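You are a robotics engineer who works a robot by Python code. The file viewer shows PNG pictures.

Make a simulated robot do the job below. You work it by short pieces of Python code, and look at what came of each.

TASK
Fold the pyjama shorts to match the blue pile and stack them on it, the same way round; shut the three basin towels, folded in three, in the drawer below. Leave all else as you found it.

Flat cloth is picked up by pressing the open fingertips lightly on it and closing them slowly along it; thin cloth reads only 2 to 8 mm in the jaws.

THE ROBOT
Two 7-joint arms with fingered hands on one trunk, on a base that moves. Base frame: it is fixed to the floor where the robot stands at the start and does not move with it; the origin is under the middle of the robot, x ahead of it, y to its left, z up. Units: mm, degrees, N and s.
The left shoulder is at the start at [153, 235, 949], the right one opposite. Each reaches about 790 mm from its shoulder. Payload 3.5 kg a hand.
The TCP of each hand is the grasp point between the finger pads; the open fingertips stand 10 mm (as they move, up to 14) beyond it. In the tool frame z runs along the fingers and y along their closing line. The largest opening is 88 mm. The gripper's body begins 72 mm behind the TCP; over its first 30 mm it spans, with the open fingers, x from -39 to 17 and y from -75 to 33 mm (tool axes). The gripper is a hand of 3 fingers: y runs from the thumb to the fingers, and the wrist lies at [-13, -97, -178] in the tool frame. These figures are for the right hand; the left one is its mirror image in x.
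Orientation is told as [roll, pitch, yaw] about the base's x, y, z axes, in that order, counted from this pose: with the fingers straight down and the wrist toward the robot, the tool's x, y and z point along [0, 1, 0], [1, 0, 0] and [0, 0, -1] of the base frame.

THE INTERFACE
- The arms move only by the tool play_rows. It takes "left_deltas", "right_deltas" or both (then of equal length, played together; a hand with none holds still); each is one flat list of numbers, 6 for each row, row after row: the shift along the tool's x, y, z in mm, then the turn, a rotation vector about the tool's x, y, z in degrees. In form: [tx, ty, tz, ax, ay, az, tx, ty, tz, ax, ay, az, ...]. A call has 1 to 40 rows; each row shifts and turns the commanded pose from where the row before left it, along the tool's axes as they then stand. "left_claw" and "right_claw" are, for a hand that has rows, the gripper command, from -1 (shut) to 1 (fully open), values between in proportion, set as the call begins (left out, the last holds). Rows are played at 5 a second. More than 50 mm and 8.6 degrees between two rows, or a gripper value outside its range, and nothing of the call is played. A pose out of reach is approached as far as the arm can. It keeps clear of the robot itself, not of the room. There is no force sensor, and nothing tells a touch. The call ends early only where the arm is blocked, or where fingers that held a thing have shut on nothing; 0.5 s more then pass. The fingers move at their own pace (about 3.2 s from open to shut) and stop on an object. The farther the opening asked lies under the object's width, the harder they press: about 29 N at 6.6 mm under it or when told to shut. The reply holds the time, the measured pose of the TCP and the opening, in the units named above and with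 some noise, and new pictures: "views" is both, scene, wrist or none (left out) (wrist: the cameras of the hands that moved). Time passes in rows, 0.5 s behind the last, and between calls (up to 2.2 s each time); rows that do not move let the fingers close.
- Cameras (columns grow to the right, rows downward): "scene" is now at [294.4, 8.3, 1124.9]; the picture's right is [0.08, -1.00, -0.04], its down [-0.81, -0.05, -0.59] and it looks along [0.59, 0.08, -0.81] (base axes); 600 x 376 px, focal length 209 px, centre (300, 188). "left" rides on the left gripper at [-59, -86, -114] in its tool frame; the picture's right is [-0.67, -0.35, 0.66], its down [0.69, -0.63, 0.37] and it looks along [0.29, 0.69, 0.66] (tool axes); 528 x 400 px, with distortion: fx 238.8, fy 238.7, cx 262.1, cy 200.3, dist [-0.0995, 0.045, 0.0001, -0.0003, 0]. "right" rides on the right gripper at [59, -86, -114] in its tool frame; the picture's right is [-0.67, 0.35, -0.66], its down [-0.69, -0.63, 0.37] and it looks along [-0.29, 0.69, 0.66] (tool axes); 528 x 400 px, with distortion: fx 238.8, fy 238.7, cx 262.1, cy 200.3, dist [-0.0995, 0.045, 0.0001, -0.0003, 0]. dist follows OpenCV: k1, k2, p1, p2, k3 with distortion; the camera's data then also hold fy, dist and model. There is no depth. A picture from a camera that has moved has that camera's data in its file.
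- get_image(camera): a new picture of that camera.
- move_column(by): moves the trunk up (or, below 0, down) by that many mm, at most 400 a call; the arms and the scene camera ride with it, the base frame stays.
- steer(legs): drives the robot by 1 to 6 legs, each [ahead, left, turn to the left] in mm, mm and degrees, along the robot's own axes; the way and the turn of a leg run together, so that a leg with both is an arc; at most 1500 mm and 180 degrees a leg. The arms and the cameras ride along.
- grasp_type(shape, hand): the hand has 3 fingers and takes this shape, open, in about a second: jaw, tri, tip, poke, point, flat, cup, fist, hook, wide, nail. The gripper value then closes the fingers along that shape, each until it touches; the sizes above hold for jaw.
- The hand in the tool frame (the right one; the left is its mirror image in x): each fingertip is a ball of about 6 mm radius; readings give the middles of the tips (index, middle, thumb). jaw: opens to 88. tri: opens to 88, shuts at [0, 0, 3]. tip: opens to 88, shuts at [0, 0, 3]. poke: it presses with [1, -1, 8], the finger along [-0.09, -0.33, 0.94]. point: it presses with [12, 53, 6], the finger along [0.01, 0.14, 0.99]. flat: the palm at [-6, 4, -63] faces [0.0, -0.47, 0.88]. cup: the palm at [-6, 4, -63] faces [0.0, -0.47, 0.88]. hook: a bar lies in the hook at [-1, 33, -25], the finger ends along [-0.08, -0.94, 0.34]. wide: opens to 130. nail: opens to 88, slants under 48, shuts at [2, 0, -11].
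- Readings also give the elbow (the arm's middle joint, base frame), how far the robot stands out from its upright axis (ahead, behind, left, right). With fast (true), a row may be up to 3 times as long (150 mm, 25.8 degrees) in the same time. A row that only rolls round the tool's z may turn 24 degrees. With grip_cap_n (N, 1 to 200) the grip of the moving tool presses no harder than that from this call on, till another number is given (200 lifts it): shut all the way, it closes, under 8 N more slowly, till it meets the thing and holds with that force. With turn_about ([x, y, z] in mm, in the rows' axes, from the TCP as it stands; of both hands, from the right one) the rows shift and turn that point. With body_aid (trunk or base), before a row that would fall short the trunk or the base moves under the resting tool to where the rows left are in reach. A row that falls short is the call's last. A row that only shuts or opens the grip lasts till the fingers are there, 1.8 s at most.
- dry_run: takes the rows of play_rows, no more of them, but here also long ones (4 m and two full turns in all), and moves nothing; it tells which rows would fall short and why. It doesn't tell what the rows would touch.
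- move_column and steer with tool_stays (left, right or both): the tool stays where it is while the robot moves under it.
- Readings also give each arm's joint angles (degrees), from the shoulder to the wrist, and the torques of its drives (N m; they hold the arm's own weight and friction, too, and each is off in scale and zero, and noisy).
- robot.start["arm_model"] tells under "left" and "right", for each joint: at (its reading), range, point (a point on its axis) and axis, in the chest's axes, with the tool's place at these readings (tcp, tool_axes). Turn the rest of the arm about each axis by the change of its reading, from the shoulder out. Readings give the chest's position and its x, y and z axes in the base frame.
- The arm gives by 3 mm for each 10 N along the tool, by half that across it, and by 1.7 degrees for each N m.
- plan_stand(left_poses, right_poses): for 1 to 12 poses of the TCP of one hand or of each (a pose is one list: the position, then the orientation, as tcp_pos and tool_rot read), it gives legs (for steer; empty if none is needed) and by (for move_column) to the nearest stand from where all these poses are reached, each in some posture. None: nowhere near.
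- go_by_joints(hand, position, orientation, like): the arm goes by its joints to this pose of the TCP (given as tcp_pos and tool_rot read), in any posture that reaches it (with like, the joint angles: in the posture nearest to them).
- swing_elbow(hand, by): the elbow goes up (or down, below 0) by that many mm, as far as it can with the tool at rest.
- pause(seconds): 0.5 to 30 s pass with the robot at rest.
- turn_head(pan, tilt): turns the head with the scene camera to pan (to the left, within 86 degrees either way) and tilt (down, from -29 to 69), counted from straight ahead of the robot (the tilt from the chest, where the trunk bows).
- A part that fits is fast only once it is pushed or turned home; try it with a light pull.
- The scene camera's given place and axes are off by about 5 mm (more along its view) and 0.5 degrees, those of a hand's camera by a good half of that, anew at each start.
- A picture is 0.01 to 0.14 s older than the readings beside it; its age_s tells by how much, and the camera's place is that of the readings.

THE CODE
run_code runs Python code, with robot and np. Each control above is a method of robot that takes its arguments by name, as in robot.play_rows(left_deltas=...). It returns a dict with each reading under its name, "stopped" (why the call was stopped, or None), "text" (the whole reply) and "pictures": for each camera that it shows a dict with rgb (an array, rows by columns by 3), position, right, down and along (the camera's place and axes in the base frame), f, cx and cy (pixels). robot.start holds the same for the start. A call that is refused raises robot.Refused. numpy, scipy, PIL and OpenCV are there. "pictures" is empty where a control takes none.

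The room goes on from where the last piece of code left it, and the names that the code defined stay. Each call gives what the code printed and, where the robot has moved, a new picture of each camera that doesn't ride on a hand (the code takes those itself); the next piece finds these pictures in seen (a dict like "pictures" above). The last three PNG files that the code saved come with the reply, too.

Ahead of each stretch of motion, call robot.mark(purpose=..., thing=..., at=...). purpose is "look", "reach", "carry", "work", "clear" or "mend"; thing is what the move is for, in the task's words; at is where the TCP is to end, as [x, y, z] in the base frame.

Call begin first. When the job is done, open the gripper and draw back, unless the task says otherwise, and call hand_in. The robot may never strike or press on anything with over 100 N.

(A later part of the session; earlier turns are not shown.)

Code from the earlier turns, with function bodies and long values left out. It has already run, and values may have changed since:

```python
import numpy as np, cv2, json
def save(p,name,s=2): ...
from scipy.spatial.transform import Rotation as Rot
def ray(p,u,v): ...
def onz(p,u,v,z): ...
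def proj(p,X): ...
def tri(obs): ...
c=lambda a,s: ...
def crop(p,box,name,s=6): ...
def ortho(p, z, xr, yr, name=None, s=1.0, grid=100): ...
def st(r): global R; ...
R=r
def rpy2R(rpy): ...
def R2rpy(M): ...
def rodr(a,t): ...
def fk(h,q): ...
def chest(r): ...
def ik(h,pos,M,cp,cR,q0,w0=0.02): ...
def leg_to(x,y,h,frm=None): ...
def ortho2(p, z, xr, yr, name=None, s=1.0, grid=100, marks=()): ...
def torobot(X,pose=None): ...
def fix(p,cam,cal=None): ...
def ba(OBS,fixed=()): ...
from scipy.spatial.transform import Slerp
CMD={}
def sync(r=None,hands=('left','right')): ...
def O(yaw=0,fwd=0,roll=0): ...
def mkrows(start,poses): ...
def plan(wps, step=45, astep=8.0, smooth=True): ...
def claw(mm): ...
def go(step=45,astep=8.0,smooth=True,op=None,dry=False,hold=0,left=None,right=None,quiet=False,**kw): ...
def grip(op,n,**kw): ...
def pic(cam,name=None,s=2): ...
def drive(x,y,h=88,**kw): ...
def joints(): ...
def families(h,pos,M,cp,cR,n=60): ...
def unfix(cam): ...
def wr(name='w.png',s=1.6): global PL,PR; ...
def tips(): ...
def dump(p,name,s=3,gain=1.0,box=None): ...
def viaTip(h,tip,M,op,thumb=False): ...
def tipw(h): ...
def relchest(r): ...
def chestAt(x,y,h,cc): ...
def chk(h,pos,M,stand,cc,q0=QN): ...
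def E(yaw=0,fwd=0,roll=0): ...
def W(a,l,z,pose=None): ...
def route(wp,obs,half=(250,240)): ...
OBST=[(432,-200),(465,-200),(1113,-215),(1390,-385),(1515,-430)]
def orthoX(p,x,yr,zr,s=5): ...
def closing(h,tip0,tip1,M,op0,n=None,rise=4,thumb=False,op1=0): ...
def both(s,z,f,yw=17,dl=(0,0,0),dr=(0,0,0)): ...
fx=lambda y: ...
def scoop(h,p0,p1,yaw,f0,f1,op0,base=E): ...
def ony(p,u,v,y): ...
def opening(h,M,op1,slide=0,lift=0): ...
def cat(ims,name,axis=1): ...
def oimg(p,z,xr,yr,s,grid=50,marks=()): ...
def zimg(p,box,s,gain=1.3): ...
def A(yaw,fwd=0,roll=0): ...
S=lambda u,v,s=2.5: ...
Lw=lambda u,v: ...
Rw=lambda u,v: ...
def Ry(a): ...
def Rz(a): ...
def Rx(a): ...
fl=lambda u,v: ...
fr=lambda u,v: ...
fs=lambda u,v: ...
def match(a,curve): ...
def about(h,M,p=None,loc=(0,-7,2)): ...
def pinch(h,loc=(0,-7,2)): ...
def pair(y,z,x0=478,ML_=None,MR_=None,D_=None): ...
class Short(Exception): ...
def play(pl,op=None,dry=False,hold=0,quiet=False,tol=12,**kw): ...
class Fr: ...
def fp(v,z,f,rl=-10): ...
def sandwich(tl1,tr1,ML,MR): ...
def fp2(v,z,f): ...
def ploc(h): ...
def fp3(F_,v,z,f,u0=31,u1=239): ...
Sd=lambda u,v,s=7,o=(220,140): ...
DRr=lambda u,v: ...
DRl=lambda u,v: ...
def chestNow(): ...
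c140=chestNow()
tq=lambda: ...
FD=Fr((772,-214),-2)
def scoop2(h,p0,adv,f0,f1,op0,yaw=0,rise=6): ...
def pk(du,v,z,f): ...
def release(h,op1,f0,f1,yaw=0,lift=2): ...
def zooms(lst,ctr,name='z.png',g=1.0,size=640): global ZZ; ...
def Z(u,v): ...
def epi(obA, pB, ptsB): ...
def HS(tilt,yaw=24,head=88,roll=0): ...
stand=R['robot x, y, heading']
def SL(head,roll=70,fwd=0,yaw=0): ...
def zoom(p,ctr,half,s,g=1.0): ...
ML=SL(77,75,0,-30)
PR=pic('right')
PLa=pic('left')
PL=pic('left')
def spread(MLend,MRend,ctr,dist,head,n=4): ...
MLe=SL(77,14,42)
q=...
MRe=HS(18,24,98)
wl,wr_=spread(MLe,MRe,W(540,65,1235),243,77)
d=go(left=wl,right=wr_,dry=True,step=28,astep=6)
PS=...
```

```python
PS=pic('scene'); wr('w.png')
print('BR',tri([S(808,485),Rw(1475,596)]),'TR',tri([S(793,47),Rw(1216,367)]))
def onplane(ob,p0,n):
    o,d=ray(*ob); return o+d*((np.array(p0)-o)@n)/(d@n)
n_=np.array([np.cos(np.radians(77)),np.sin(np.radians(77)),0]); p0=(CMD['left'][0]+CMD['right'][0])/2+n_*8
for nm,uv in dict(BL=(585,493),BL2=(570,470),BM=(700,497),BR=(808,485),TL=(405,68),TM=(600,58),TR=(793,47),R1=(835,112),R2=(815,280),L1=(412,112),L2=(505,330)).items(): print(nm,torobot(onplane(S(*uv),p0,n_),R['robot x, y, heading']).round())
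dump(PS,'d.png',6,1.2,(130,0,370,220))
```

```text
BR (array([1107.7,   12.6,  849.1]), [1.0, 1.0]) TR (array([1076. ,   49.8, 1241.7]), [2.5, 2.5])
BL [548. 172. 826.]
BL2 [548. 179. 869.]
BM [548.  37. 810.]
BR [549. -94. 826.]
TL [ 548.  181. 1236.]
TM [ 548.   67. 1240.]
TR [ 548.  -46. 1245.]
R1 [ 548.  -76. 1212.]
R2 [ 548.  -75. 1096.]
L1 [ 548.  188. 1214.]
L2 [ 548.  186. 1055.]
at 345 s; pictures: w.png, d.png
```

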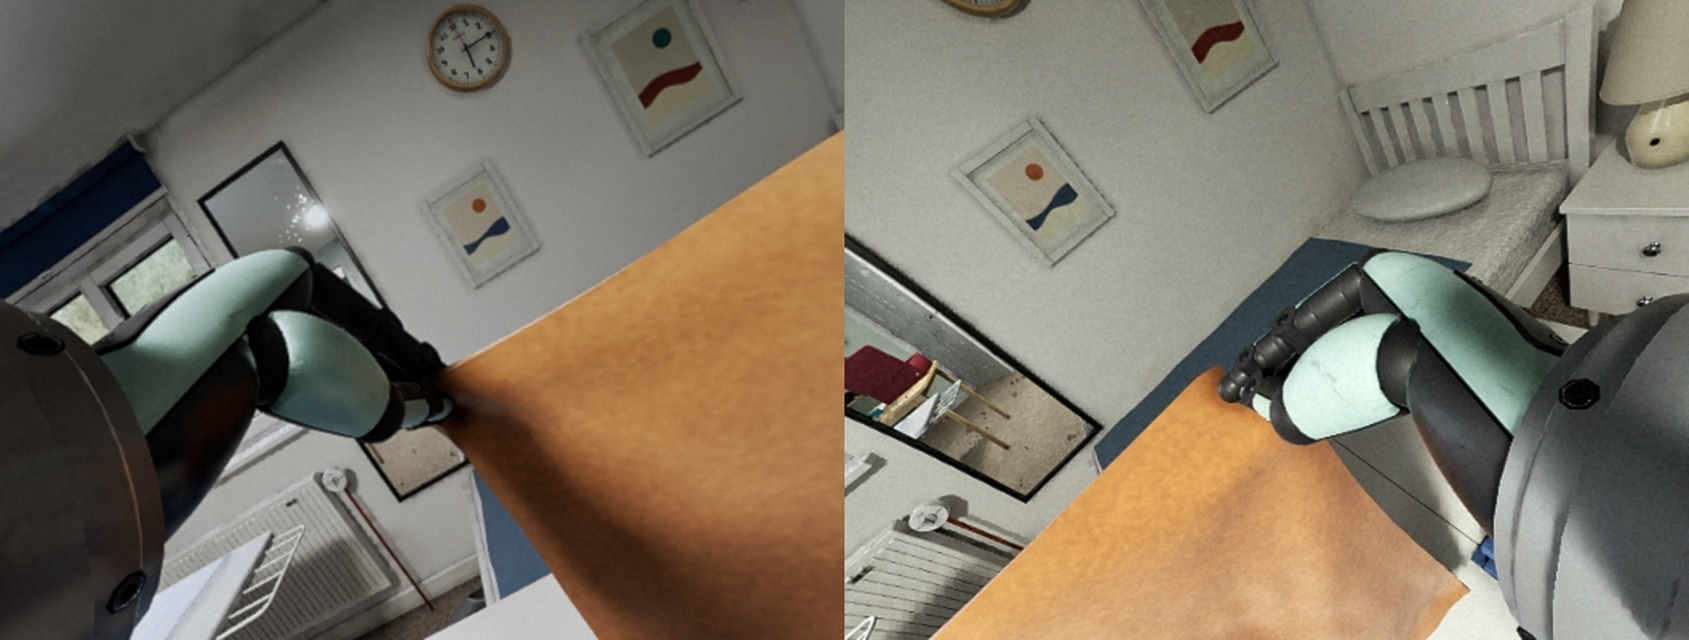

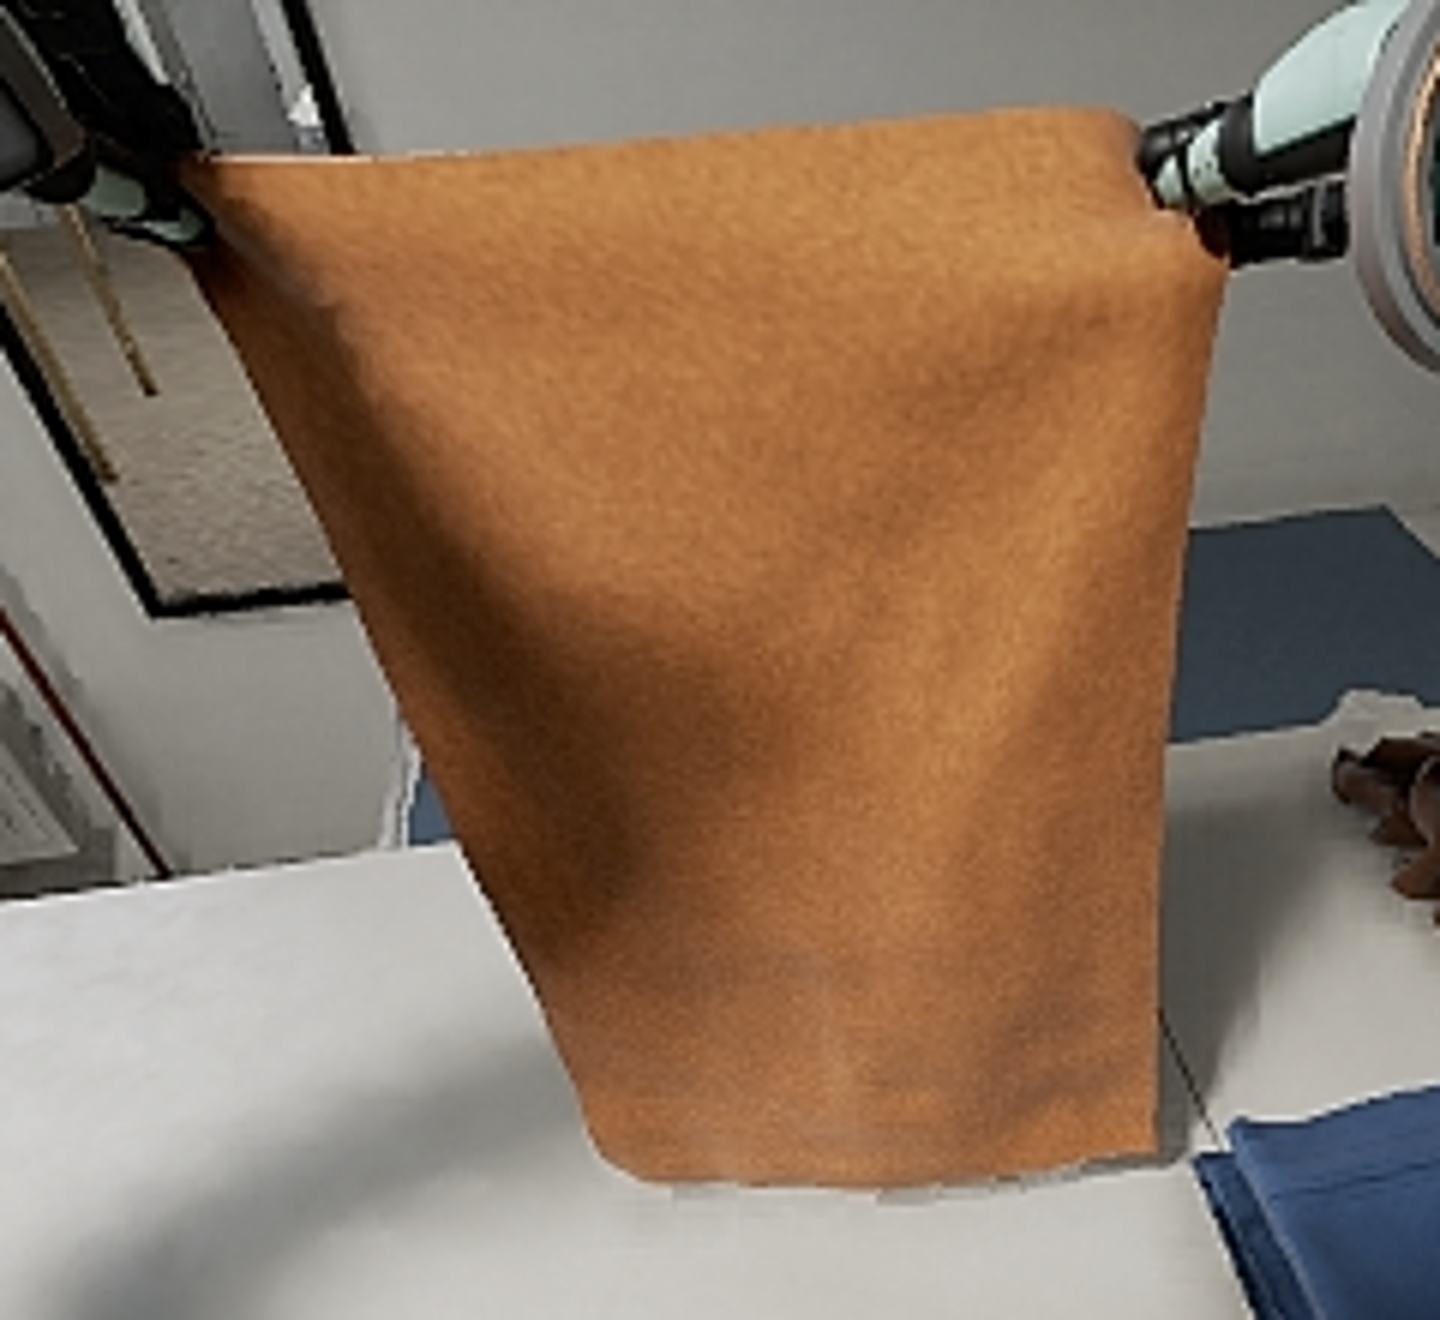

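```python
robot.mark(purpose='carry',thing='orange basin towel',at=[float(x) for x in FD(10,215,930)])
legs=route([(912,-710,88)],OBST)
r=robot.steer(legs=legs); st(r); sync(r); joints()
UL,UR=4,248
def lay(v,z,fl,tr,yr=45): return (FD(UL,v,z),SL(88,12,fl)),(FD(UR,v-2,z),HS(tr,yr,88))
w=[lay(-45,1215,44,16),lay(-55,1170,42,16),lay(-10,1152,40,17),lay(100,1042,36,22),lay(215,930,30,28)]
go(left=[a for a,b in w],right=[b for a,b in w],step=26,dry=True)
print(FD.inv(CMD['left'][0]),FD.inv(CMD['right'][0]))
PS=pic('scene','s.png',2.5)
```

```text
legs [[-222.7, -42.1, 11.2]] clear [281. 249.  65. 214. 346.] min x 609
t: 347.3 | stopped: None | left_tcp_pos: [744.7, -166.0, 1237.1] | left_tool_rot: [-18.8, -40.5, 100.6] | left_opening: 0.0 | right_tcp_pos: [988.0, -173.8, 1236.8] | right_tool_rot: [73.5, 7.0, 42.1] | right_opening: 0.0 | robot x, y, heading: [913.3, -706.2, 88.1]
[[77.0, 61.7, -19.3, 126.8, 73.6, -112.2, 105.5], [75.8, 12.7, -8.6, 122.6, 64.2, -148.8, 170.6]] [[485.0, -387.0, 1126.0], [1147.0, -350.0, 1023.0]] [-199.0, 255.0]
DRY 20 left hand would fall short: row 4, 5, 6 (row 4: joint 4 at its end (1 is at the shoulder); short by 7.0 mm and 0.0 degrees; another posture of the arm reaches the last pose; with body_aid the robot looks for a place from which the rows are in reach)
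right hand would fall short: row 2, 3, 4 (row 2: the arm would meet the robot's body; short by 6.0 mm and 0.0 degrees; another posture of the arm reaches the last pose; with body_aid the robot looks for a place from which the rows are in reach)
left fingertips at the last pose, as now bent (base frame): [[790.0, 5.0, 928.0], [775.0, 4.0, 925.0], [784.0, -1.0, 923.0]]
right fingertips at the last pose, as now bent (base frame): [[1025.0, -6.0, 934.0], [1028.0, -9.0, 916.0], [1029.0, -8.0, 928.0]]
[ -29.    47.  1237.1] [ 214.5   47.7 1236.8]
at 348 s; pictures: scene, s.png
```

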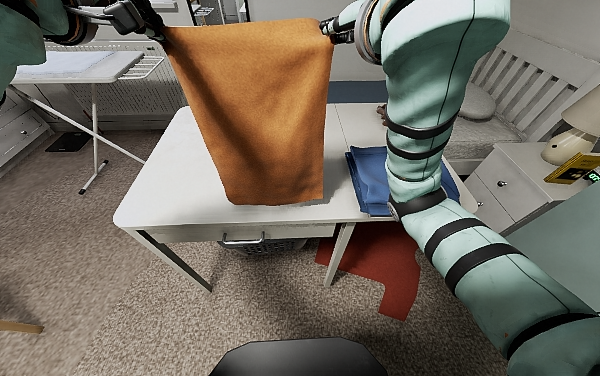

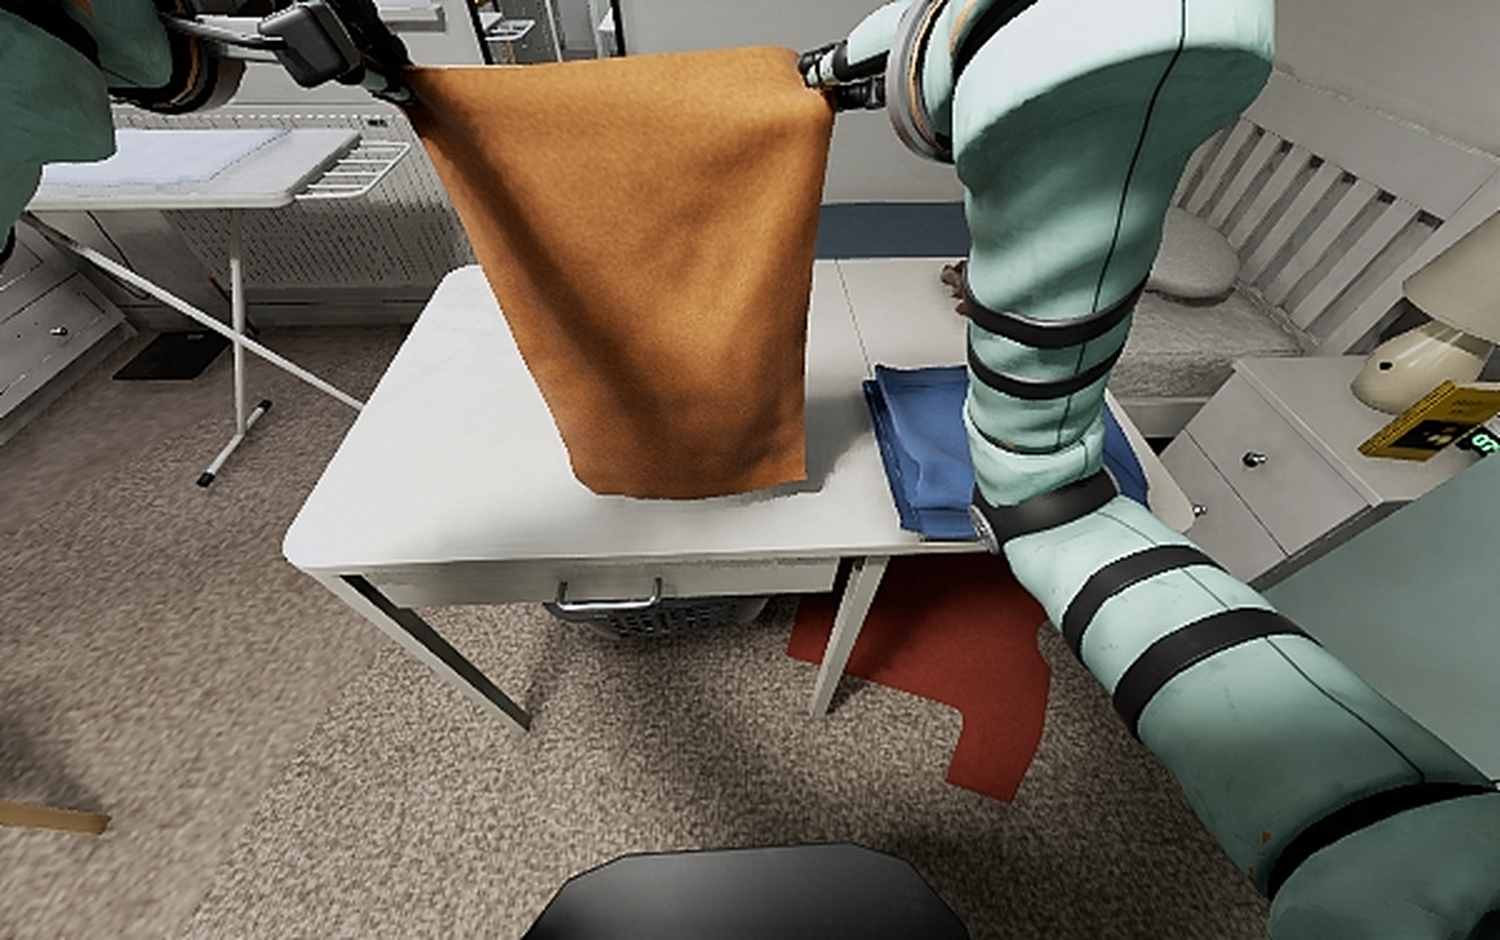

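```python
UL,UR=0,244
for fl,yr,tr in ((22,70,16),(15,80,10),(25,65,22)):
    w=[lay(-42,1215,fl+4,tr,yr),lay(-50,1170,fl,tr,yr),lay(-10,1152,fl+2,tr,yr),lay(100,1042,26,22,58),lay(215,930,28,28,48)]
    go(left=[a for a,b in w],right=[b for a,b in w],step=26,dry=True)
```

```text
DRY 20 right hand would fall short: row 2, 6 (row 2: joint 6, 7 at its end (1 is at the shoulder); short by 10.0 mm and 2.0 degrees; another posture of the arm reaches the last pose; with body_aid the robot looks for a place from which the rows are in reach)
left fingertips at the last pose, as now bent (base frame): [[786.0, 4.0, 928.0], [771.0, 3.0, 925.0], [779.0, -2.0, 923.0]]
right fingertips at the last pose, as now bent (base frame): [[1021.0, -6.0, 933.0], [1024.0, -9.0, 915.0], [1025.0, -8.0, 927.0]]
DRY 21 every row is in reach
left fingertips at the last pose, as now bent (base frame): [[786.0, 4.0, 928.0], [771.0, 4.0, 925.0], [780.0, -2.0, 923.0]]
right fingertips at the last pose, as now bent (base frame): [[1021.0, -6.0, 934.0], [1024.0, -8.0, 916.0], [1025.0, -8.0, 928.0]]
DRY 20 right hand would fall short: row 2, 3 (row 2: the arm would meet the robot's body; short by 31.0 mm and 6.0 degrees; another posture of the arm reaches the last pose; with body_aid the robot looks for a place from which the rows are in reach)
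left fingertips at the last pose, as now bent (base frame): [[786.0, 4.0, 928.0], [771.0, 4.0, 925.0], [779.0, -2.0, 923.0]]
right fingertips at the last pose, as now bent (base frame): [[1021.0, -6.0, 933.0], [1024.0, -8.0, 915.0], [1025.0, -8.0, 927.0]]
at 350 s; pictures: scene
```

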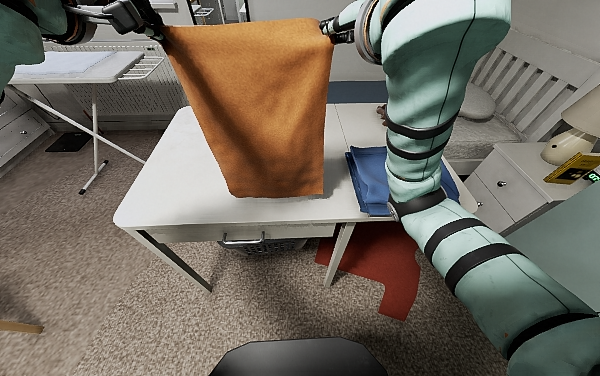

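```python
def lay(v,z,fl,tr,yr=45,ur=244): return (FD(UL,v,z),SL(88,12,fl)),(FD(ur,v-2,z),HS(tr,yr,88))
w=[lay(-42,1228,19,10,80,249),lay(-50,1170,15,10,80,249),lay(-10,1152,17,10,80,249),lay(100,1042,26,22,60,246),lay(215,930,28,28,50,245)]
d=go(left=[a for a,b in w],right=[b for a,b in w],step=[22,18,16,26,24],astep=6,dry=True)
if 'every row' in d['text']:
    r=go(left=[a for a,b in w],right=[b for a,b in w],step=[22,18,16,26,24],astep=6); joints(); tips()
    PS=pic('scene','s.png',2.5); wr('w.png'); ortho2(PS,800,(700,1150),(-320,130),'o.png',2.4,50)
```

```text
DRY 25 every row is in reach
left fingertips at the last pose, as now bent (base frame): [[786.0, 4.0, 928.0], [771.0, 3.0, 925.0], [779.0, -2.0, 923.0]]
right fingertips at the last pose, as now bent (base frame): [[1022.0, -6.0, 934.0], [1025.0, -9.0, 916.0], [1026.0, -8.0, 928.0]]
t: 358.7 | stopped: None | left_tcp_pos: [779.9, 2.4, 928.2] | left_tool_rot: [-13.4, -27.0, 94.0] | left_opening: 0.0 | right_tcp_pos: [1024.3, -7.3, 928.8] | right_tool_rot: [71.1, 21.4, 44.4] | right_opening: 0.0 | robot x, y, heading: [913.4, -706.1, 88.1]
[[58.7, 39.7, -37.3, 87.5, 32.3, -62.7, 78.6], [48.0, 13.6, -10.9, 85.4, 28.9, -65.5, 126.9]] [[553.0, -382.0, 985.0], [1190.0, -434.0, 901.0]] [-199.0, 255.0]
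tips [[-6.3, 1.2, 2.5], [8.3, -0.5, 1.6], [1.0, -5.7, 2.1]] [[5.4, -2.1, 0.4], [-11.0, 4.6, 3.5], [-0.7, 3.2, -1.0]]
at 360 s; pictures: scene, s.png, w.png, o.png
```

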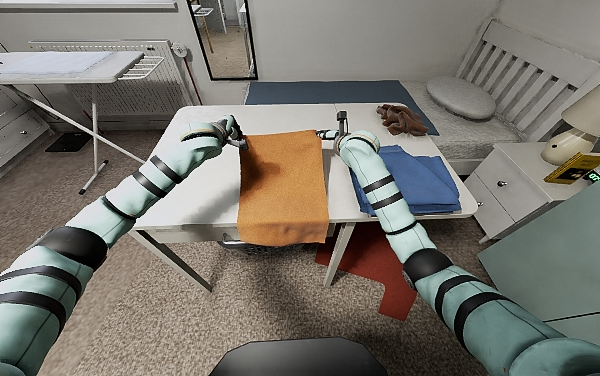

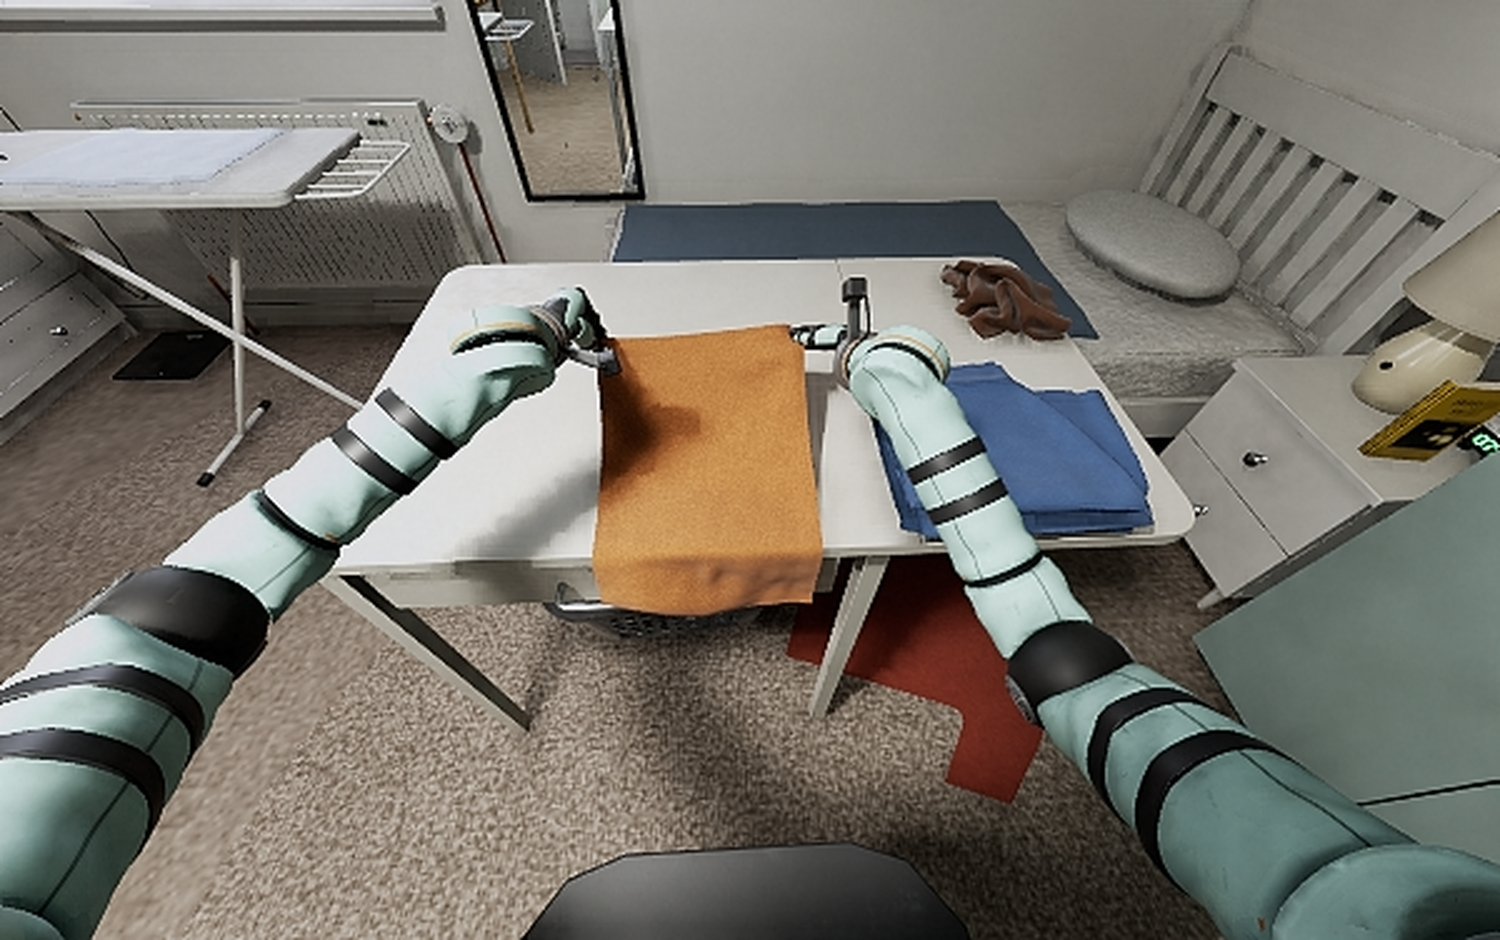

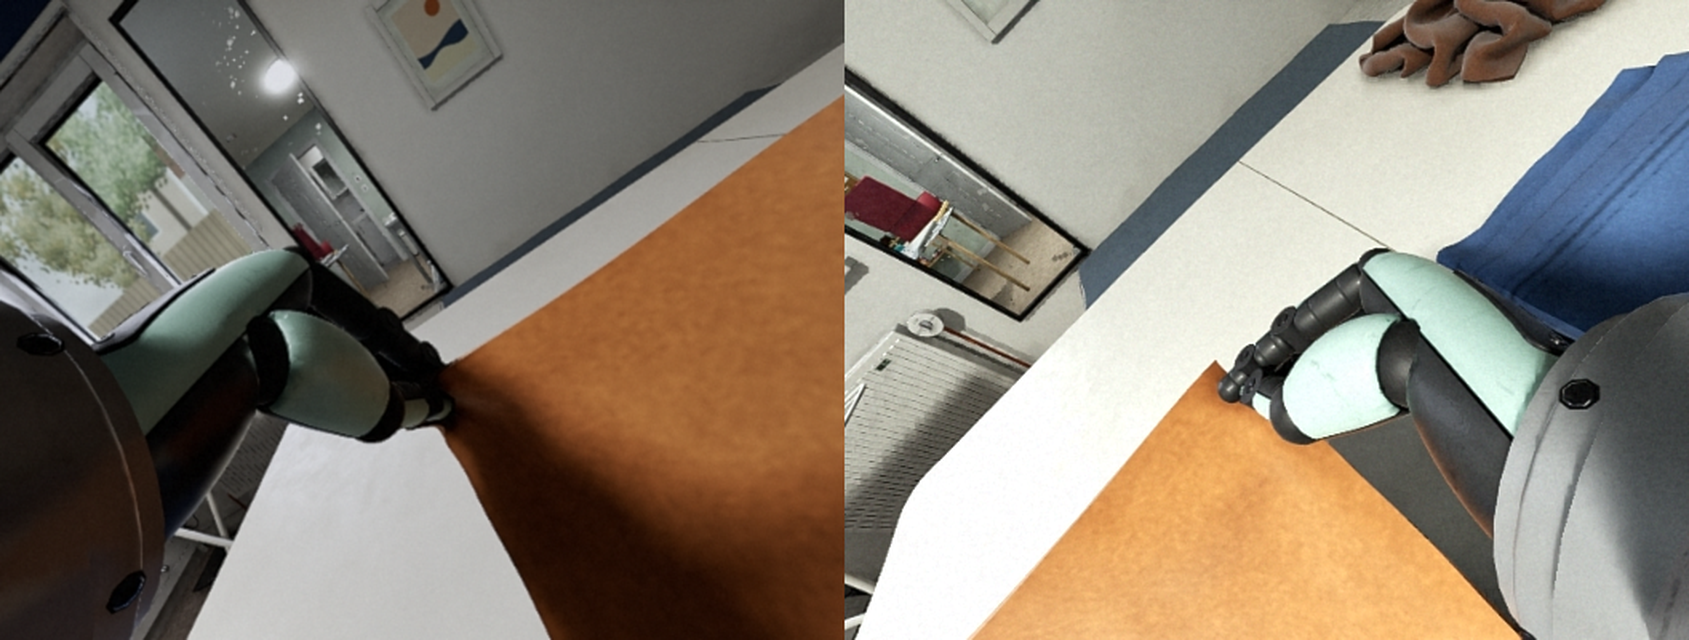

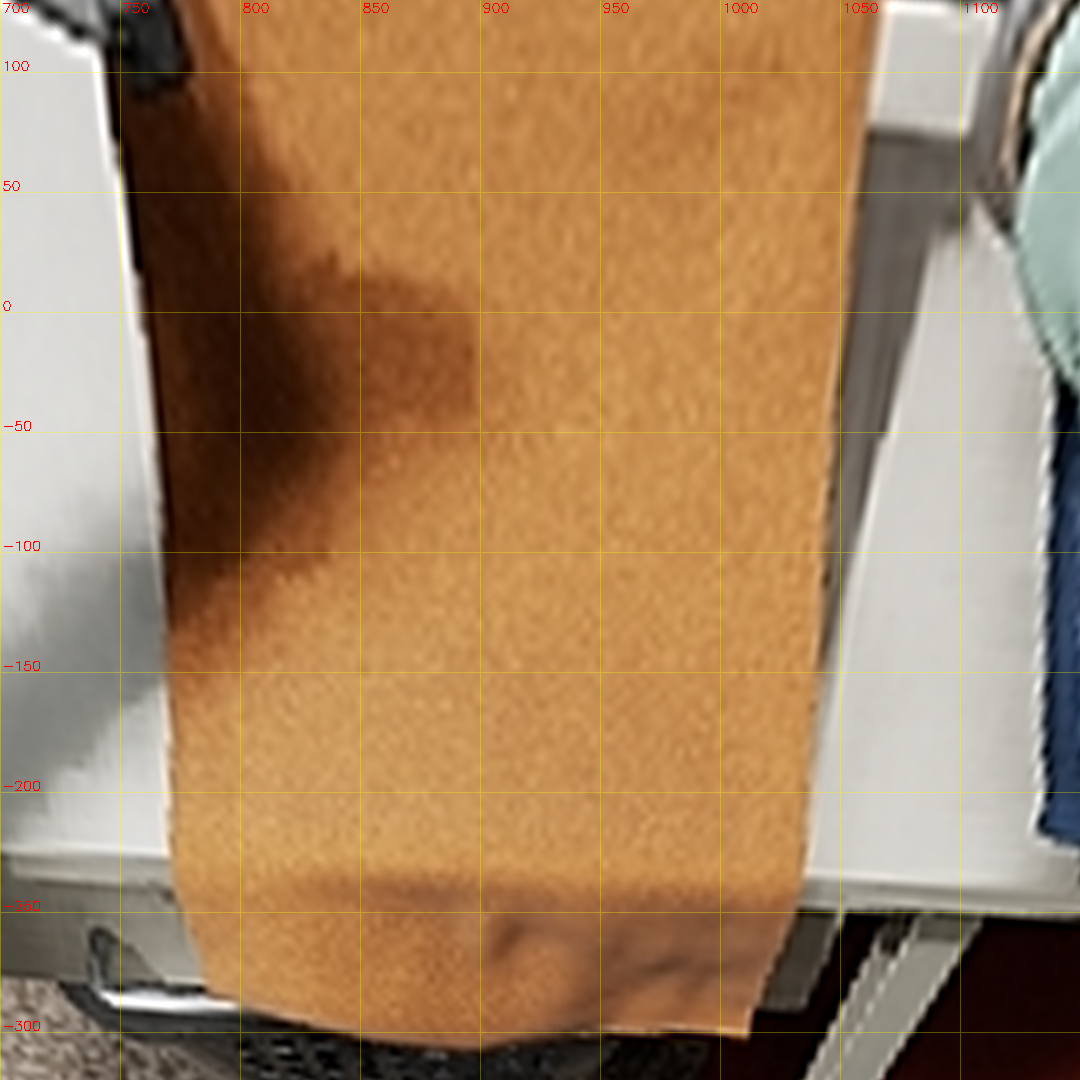

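```python
w=[lay(250,950,30,26,48,245),lay(274,964,32,24,46,245)]
d=go(left=[a for a,b in w],right=[b for a,b in w],step=12,astep=6,dry=True)
if 'every row' in d['text']:
    r=go(left=[a for a,b in w],right=[b for a,b in w],step=[14,9],astep=6); joints(); tips()
    PS=pic('scene','s.png',2.5); wr('w.png'); ortho2(PS,800,(700,1150),(-320,130),'o.png',2.4,50)
```

```text
DRY 6 every row is in reach
left fingertips at the last pose, as now bent (base frame): [[788.0, 64.0, 962.0], [773.0, 63.0, 959.0], [781.0, 57.0, 958.0]]
right fingertips at the last pose, as now bent (base frame): [[1024.0, 52.0, 968.0], [1027.0, 52.0, 950.0], [1029.0, 52.0, 961.0]]
t: 362.1 | stopped: None | left_tcp_pos: [781.6, 61.2, 962.4] | left_tool_rot: [-14.2, -31.2, 95.7] | left_opening: 0.0 | right_tcp_pos: [1026.4, 51.3, 962.5] | right_tool_rot: [72.8, 17.0, 41.2] | right_opening: 0.0 | robot x, y, heading: [913.4, -706.1, 88.1]
[[67.2, 35.3, -37.4, 72.0, 29.0, -53.6, 73.5], [58.7, 12.4, -10.0, 70.5, 21.1, -57.5, 126.4]] [[586.0, -354.0, 1011.0], [1171.0, -394.0, 942.0]] [-199.0, 255.0]
tips [[-6.3, 1.2, 2.5], [8.3, -0.5, 1.6], [1.0, -5.7, 2.1]] [[5.4, -2.1, 0.4], [-11.0, 4.6, 3.5], [-0.7, 3.2, -1.0]]
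at 362 s; pictures: scene, s.png, w.png, o.png
```

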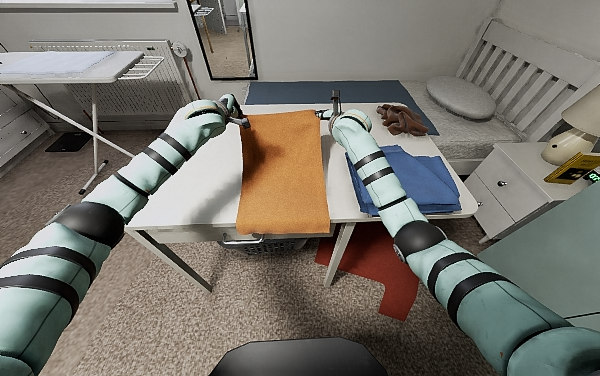

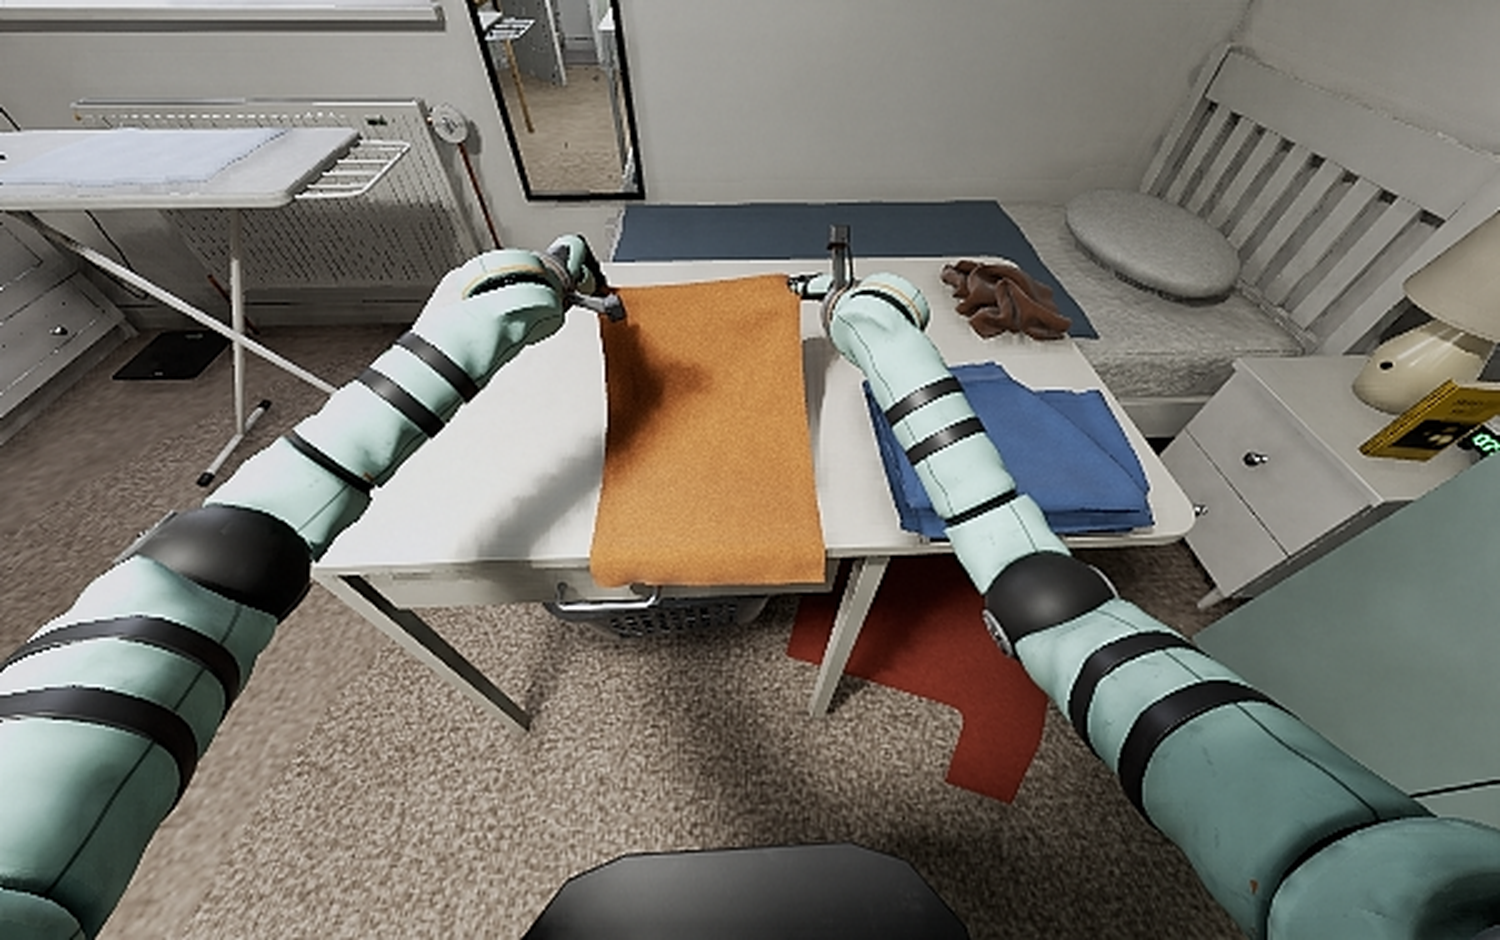

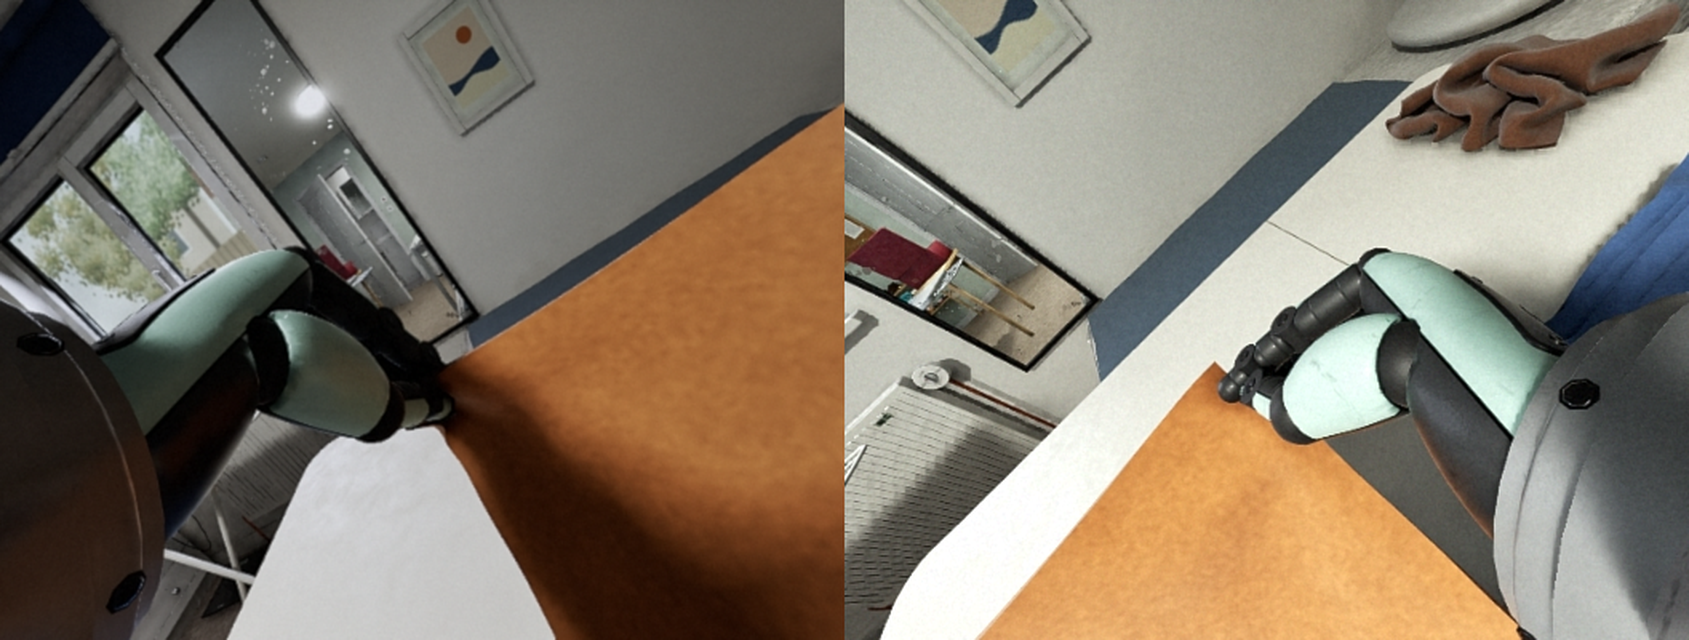

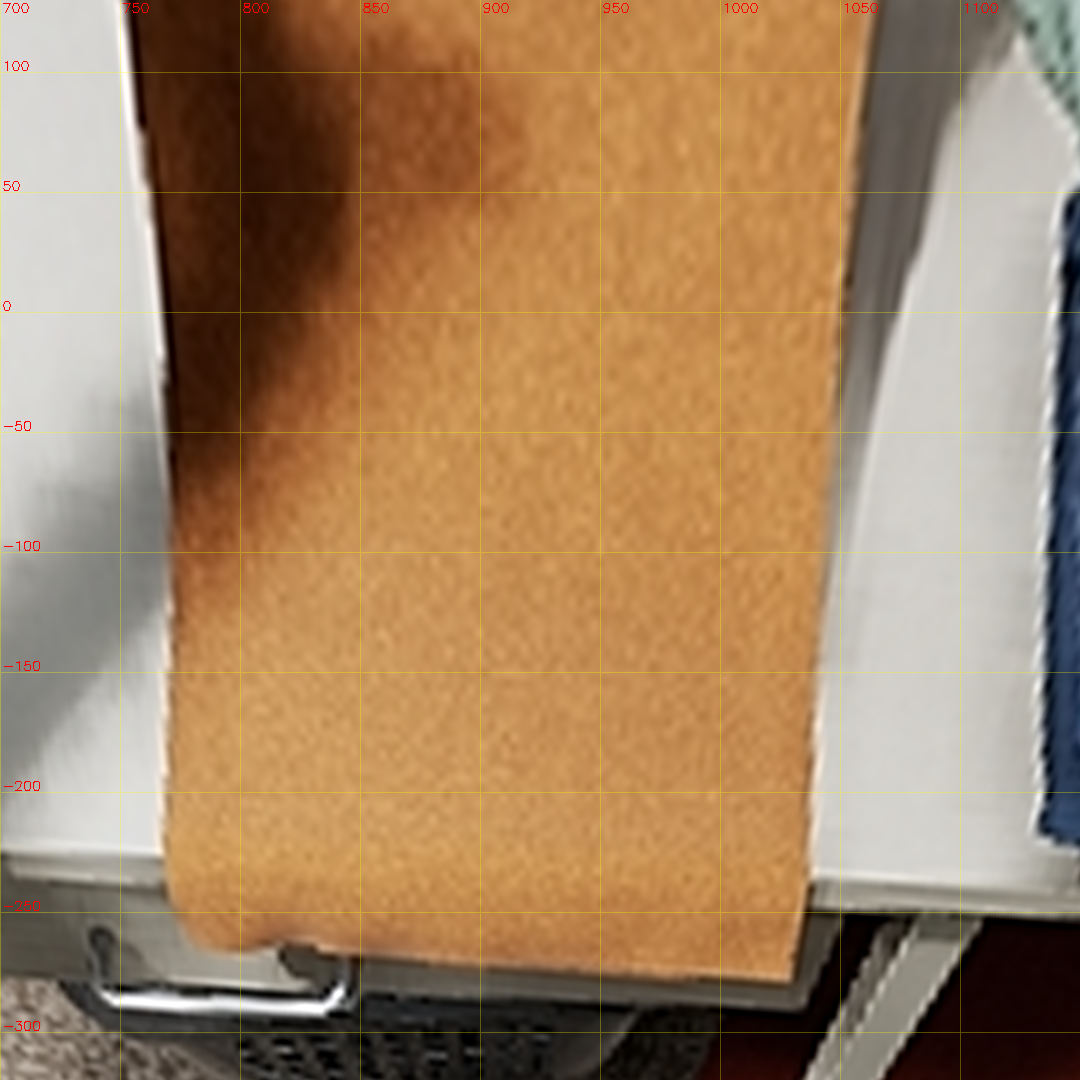

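```python
acc=np.mean([pic('scene')['rgb'].astype(float) for _ in range(6)],0); PA=dict(PS); PA['rgb']=acc.astype(np.uint8)
dump(PA,'d.png',13,1.1,(222,205,342,255))
BRN=dict(S=PS,R=PR)
```

```text
at 362 s; pictures: d.png
```

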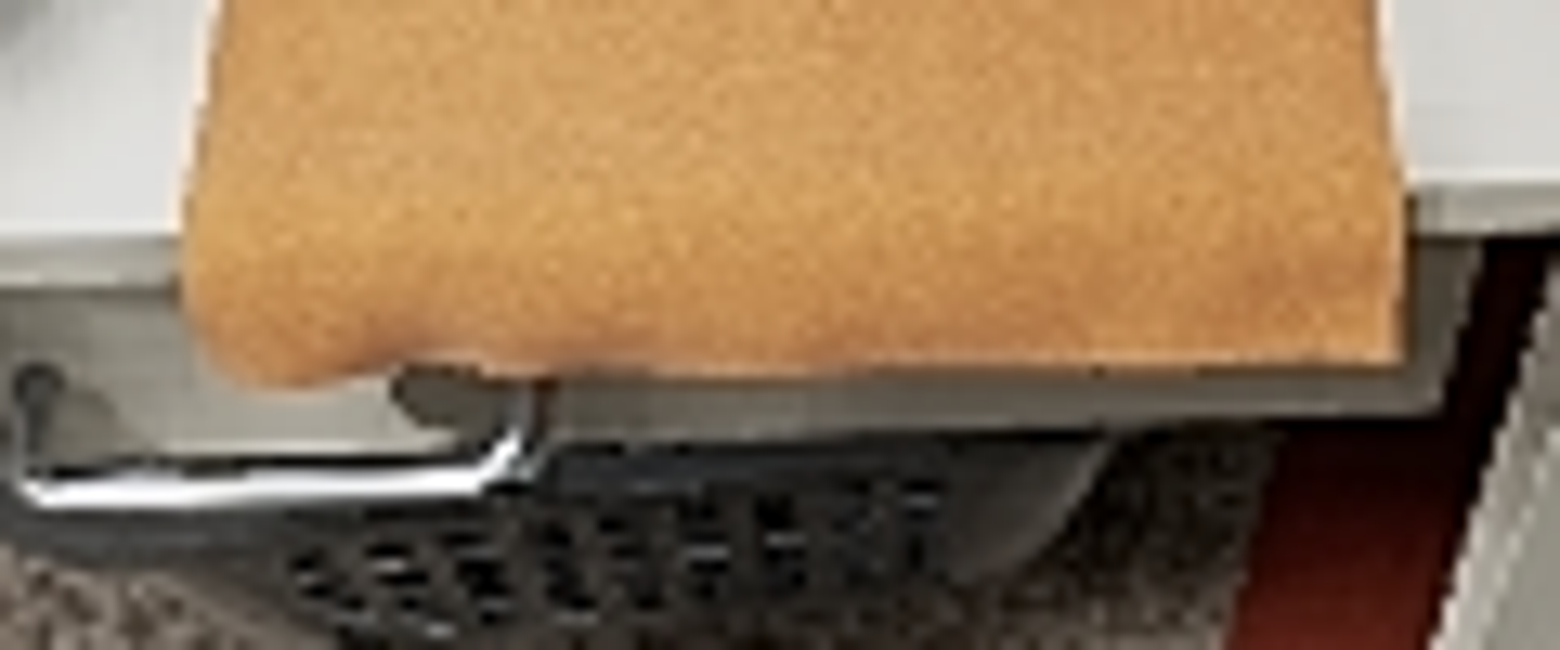

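```python
w=[lay(285,976,33,24,46,245)]
r=go(left=[a for a,b in w],right=[b for a,b in w],step=7,astep=6)
PS=pic('scene'); ortho2(PS,800,(700,1150),(-320,130),'o.png',2.4,50); dump(PS,'d.png',13,1.1,(222,205,342,255))
```

```text
t: 363.4 | stopped: None | left_tcp_pos: [781.7, 72.4, 973.8] | left_tool_rot: [-14.4, -32.0, 95.7] | left_opening: 0.0 | right_tcp_pos: [1026.2, 62.0, 974.9] | right_tool_rot: [72.8, 17.0, 41.3] | right_opening: 0.0 | robot x, y, heading: [913.4, -706.1, 88.1]
at 364 s; pictures: scene, o.png, d.png
```

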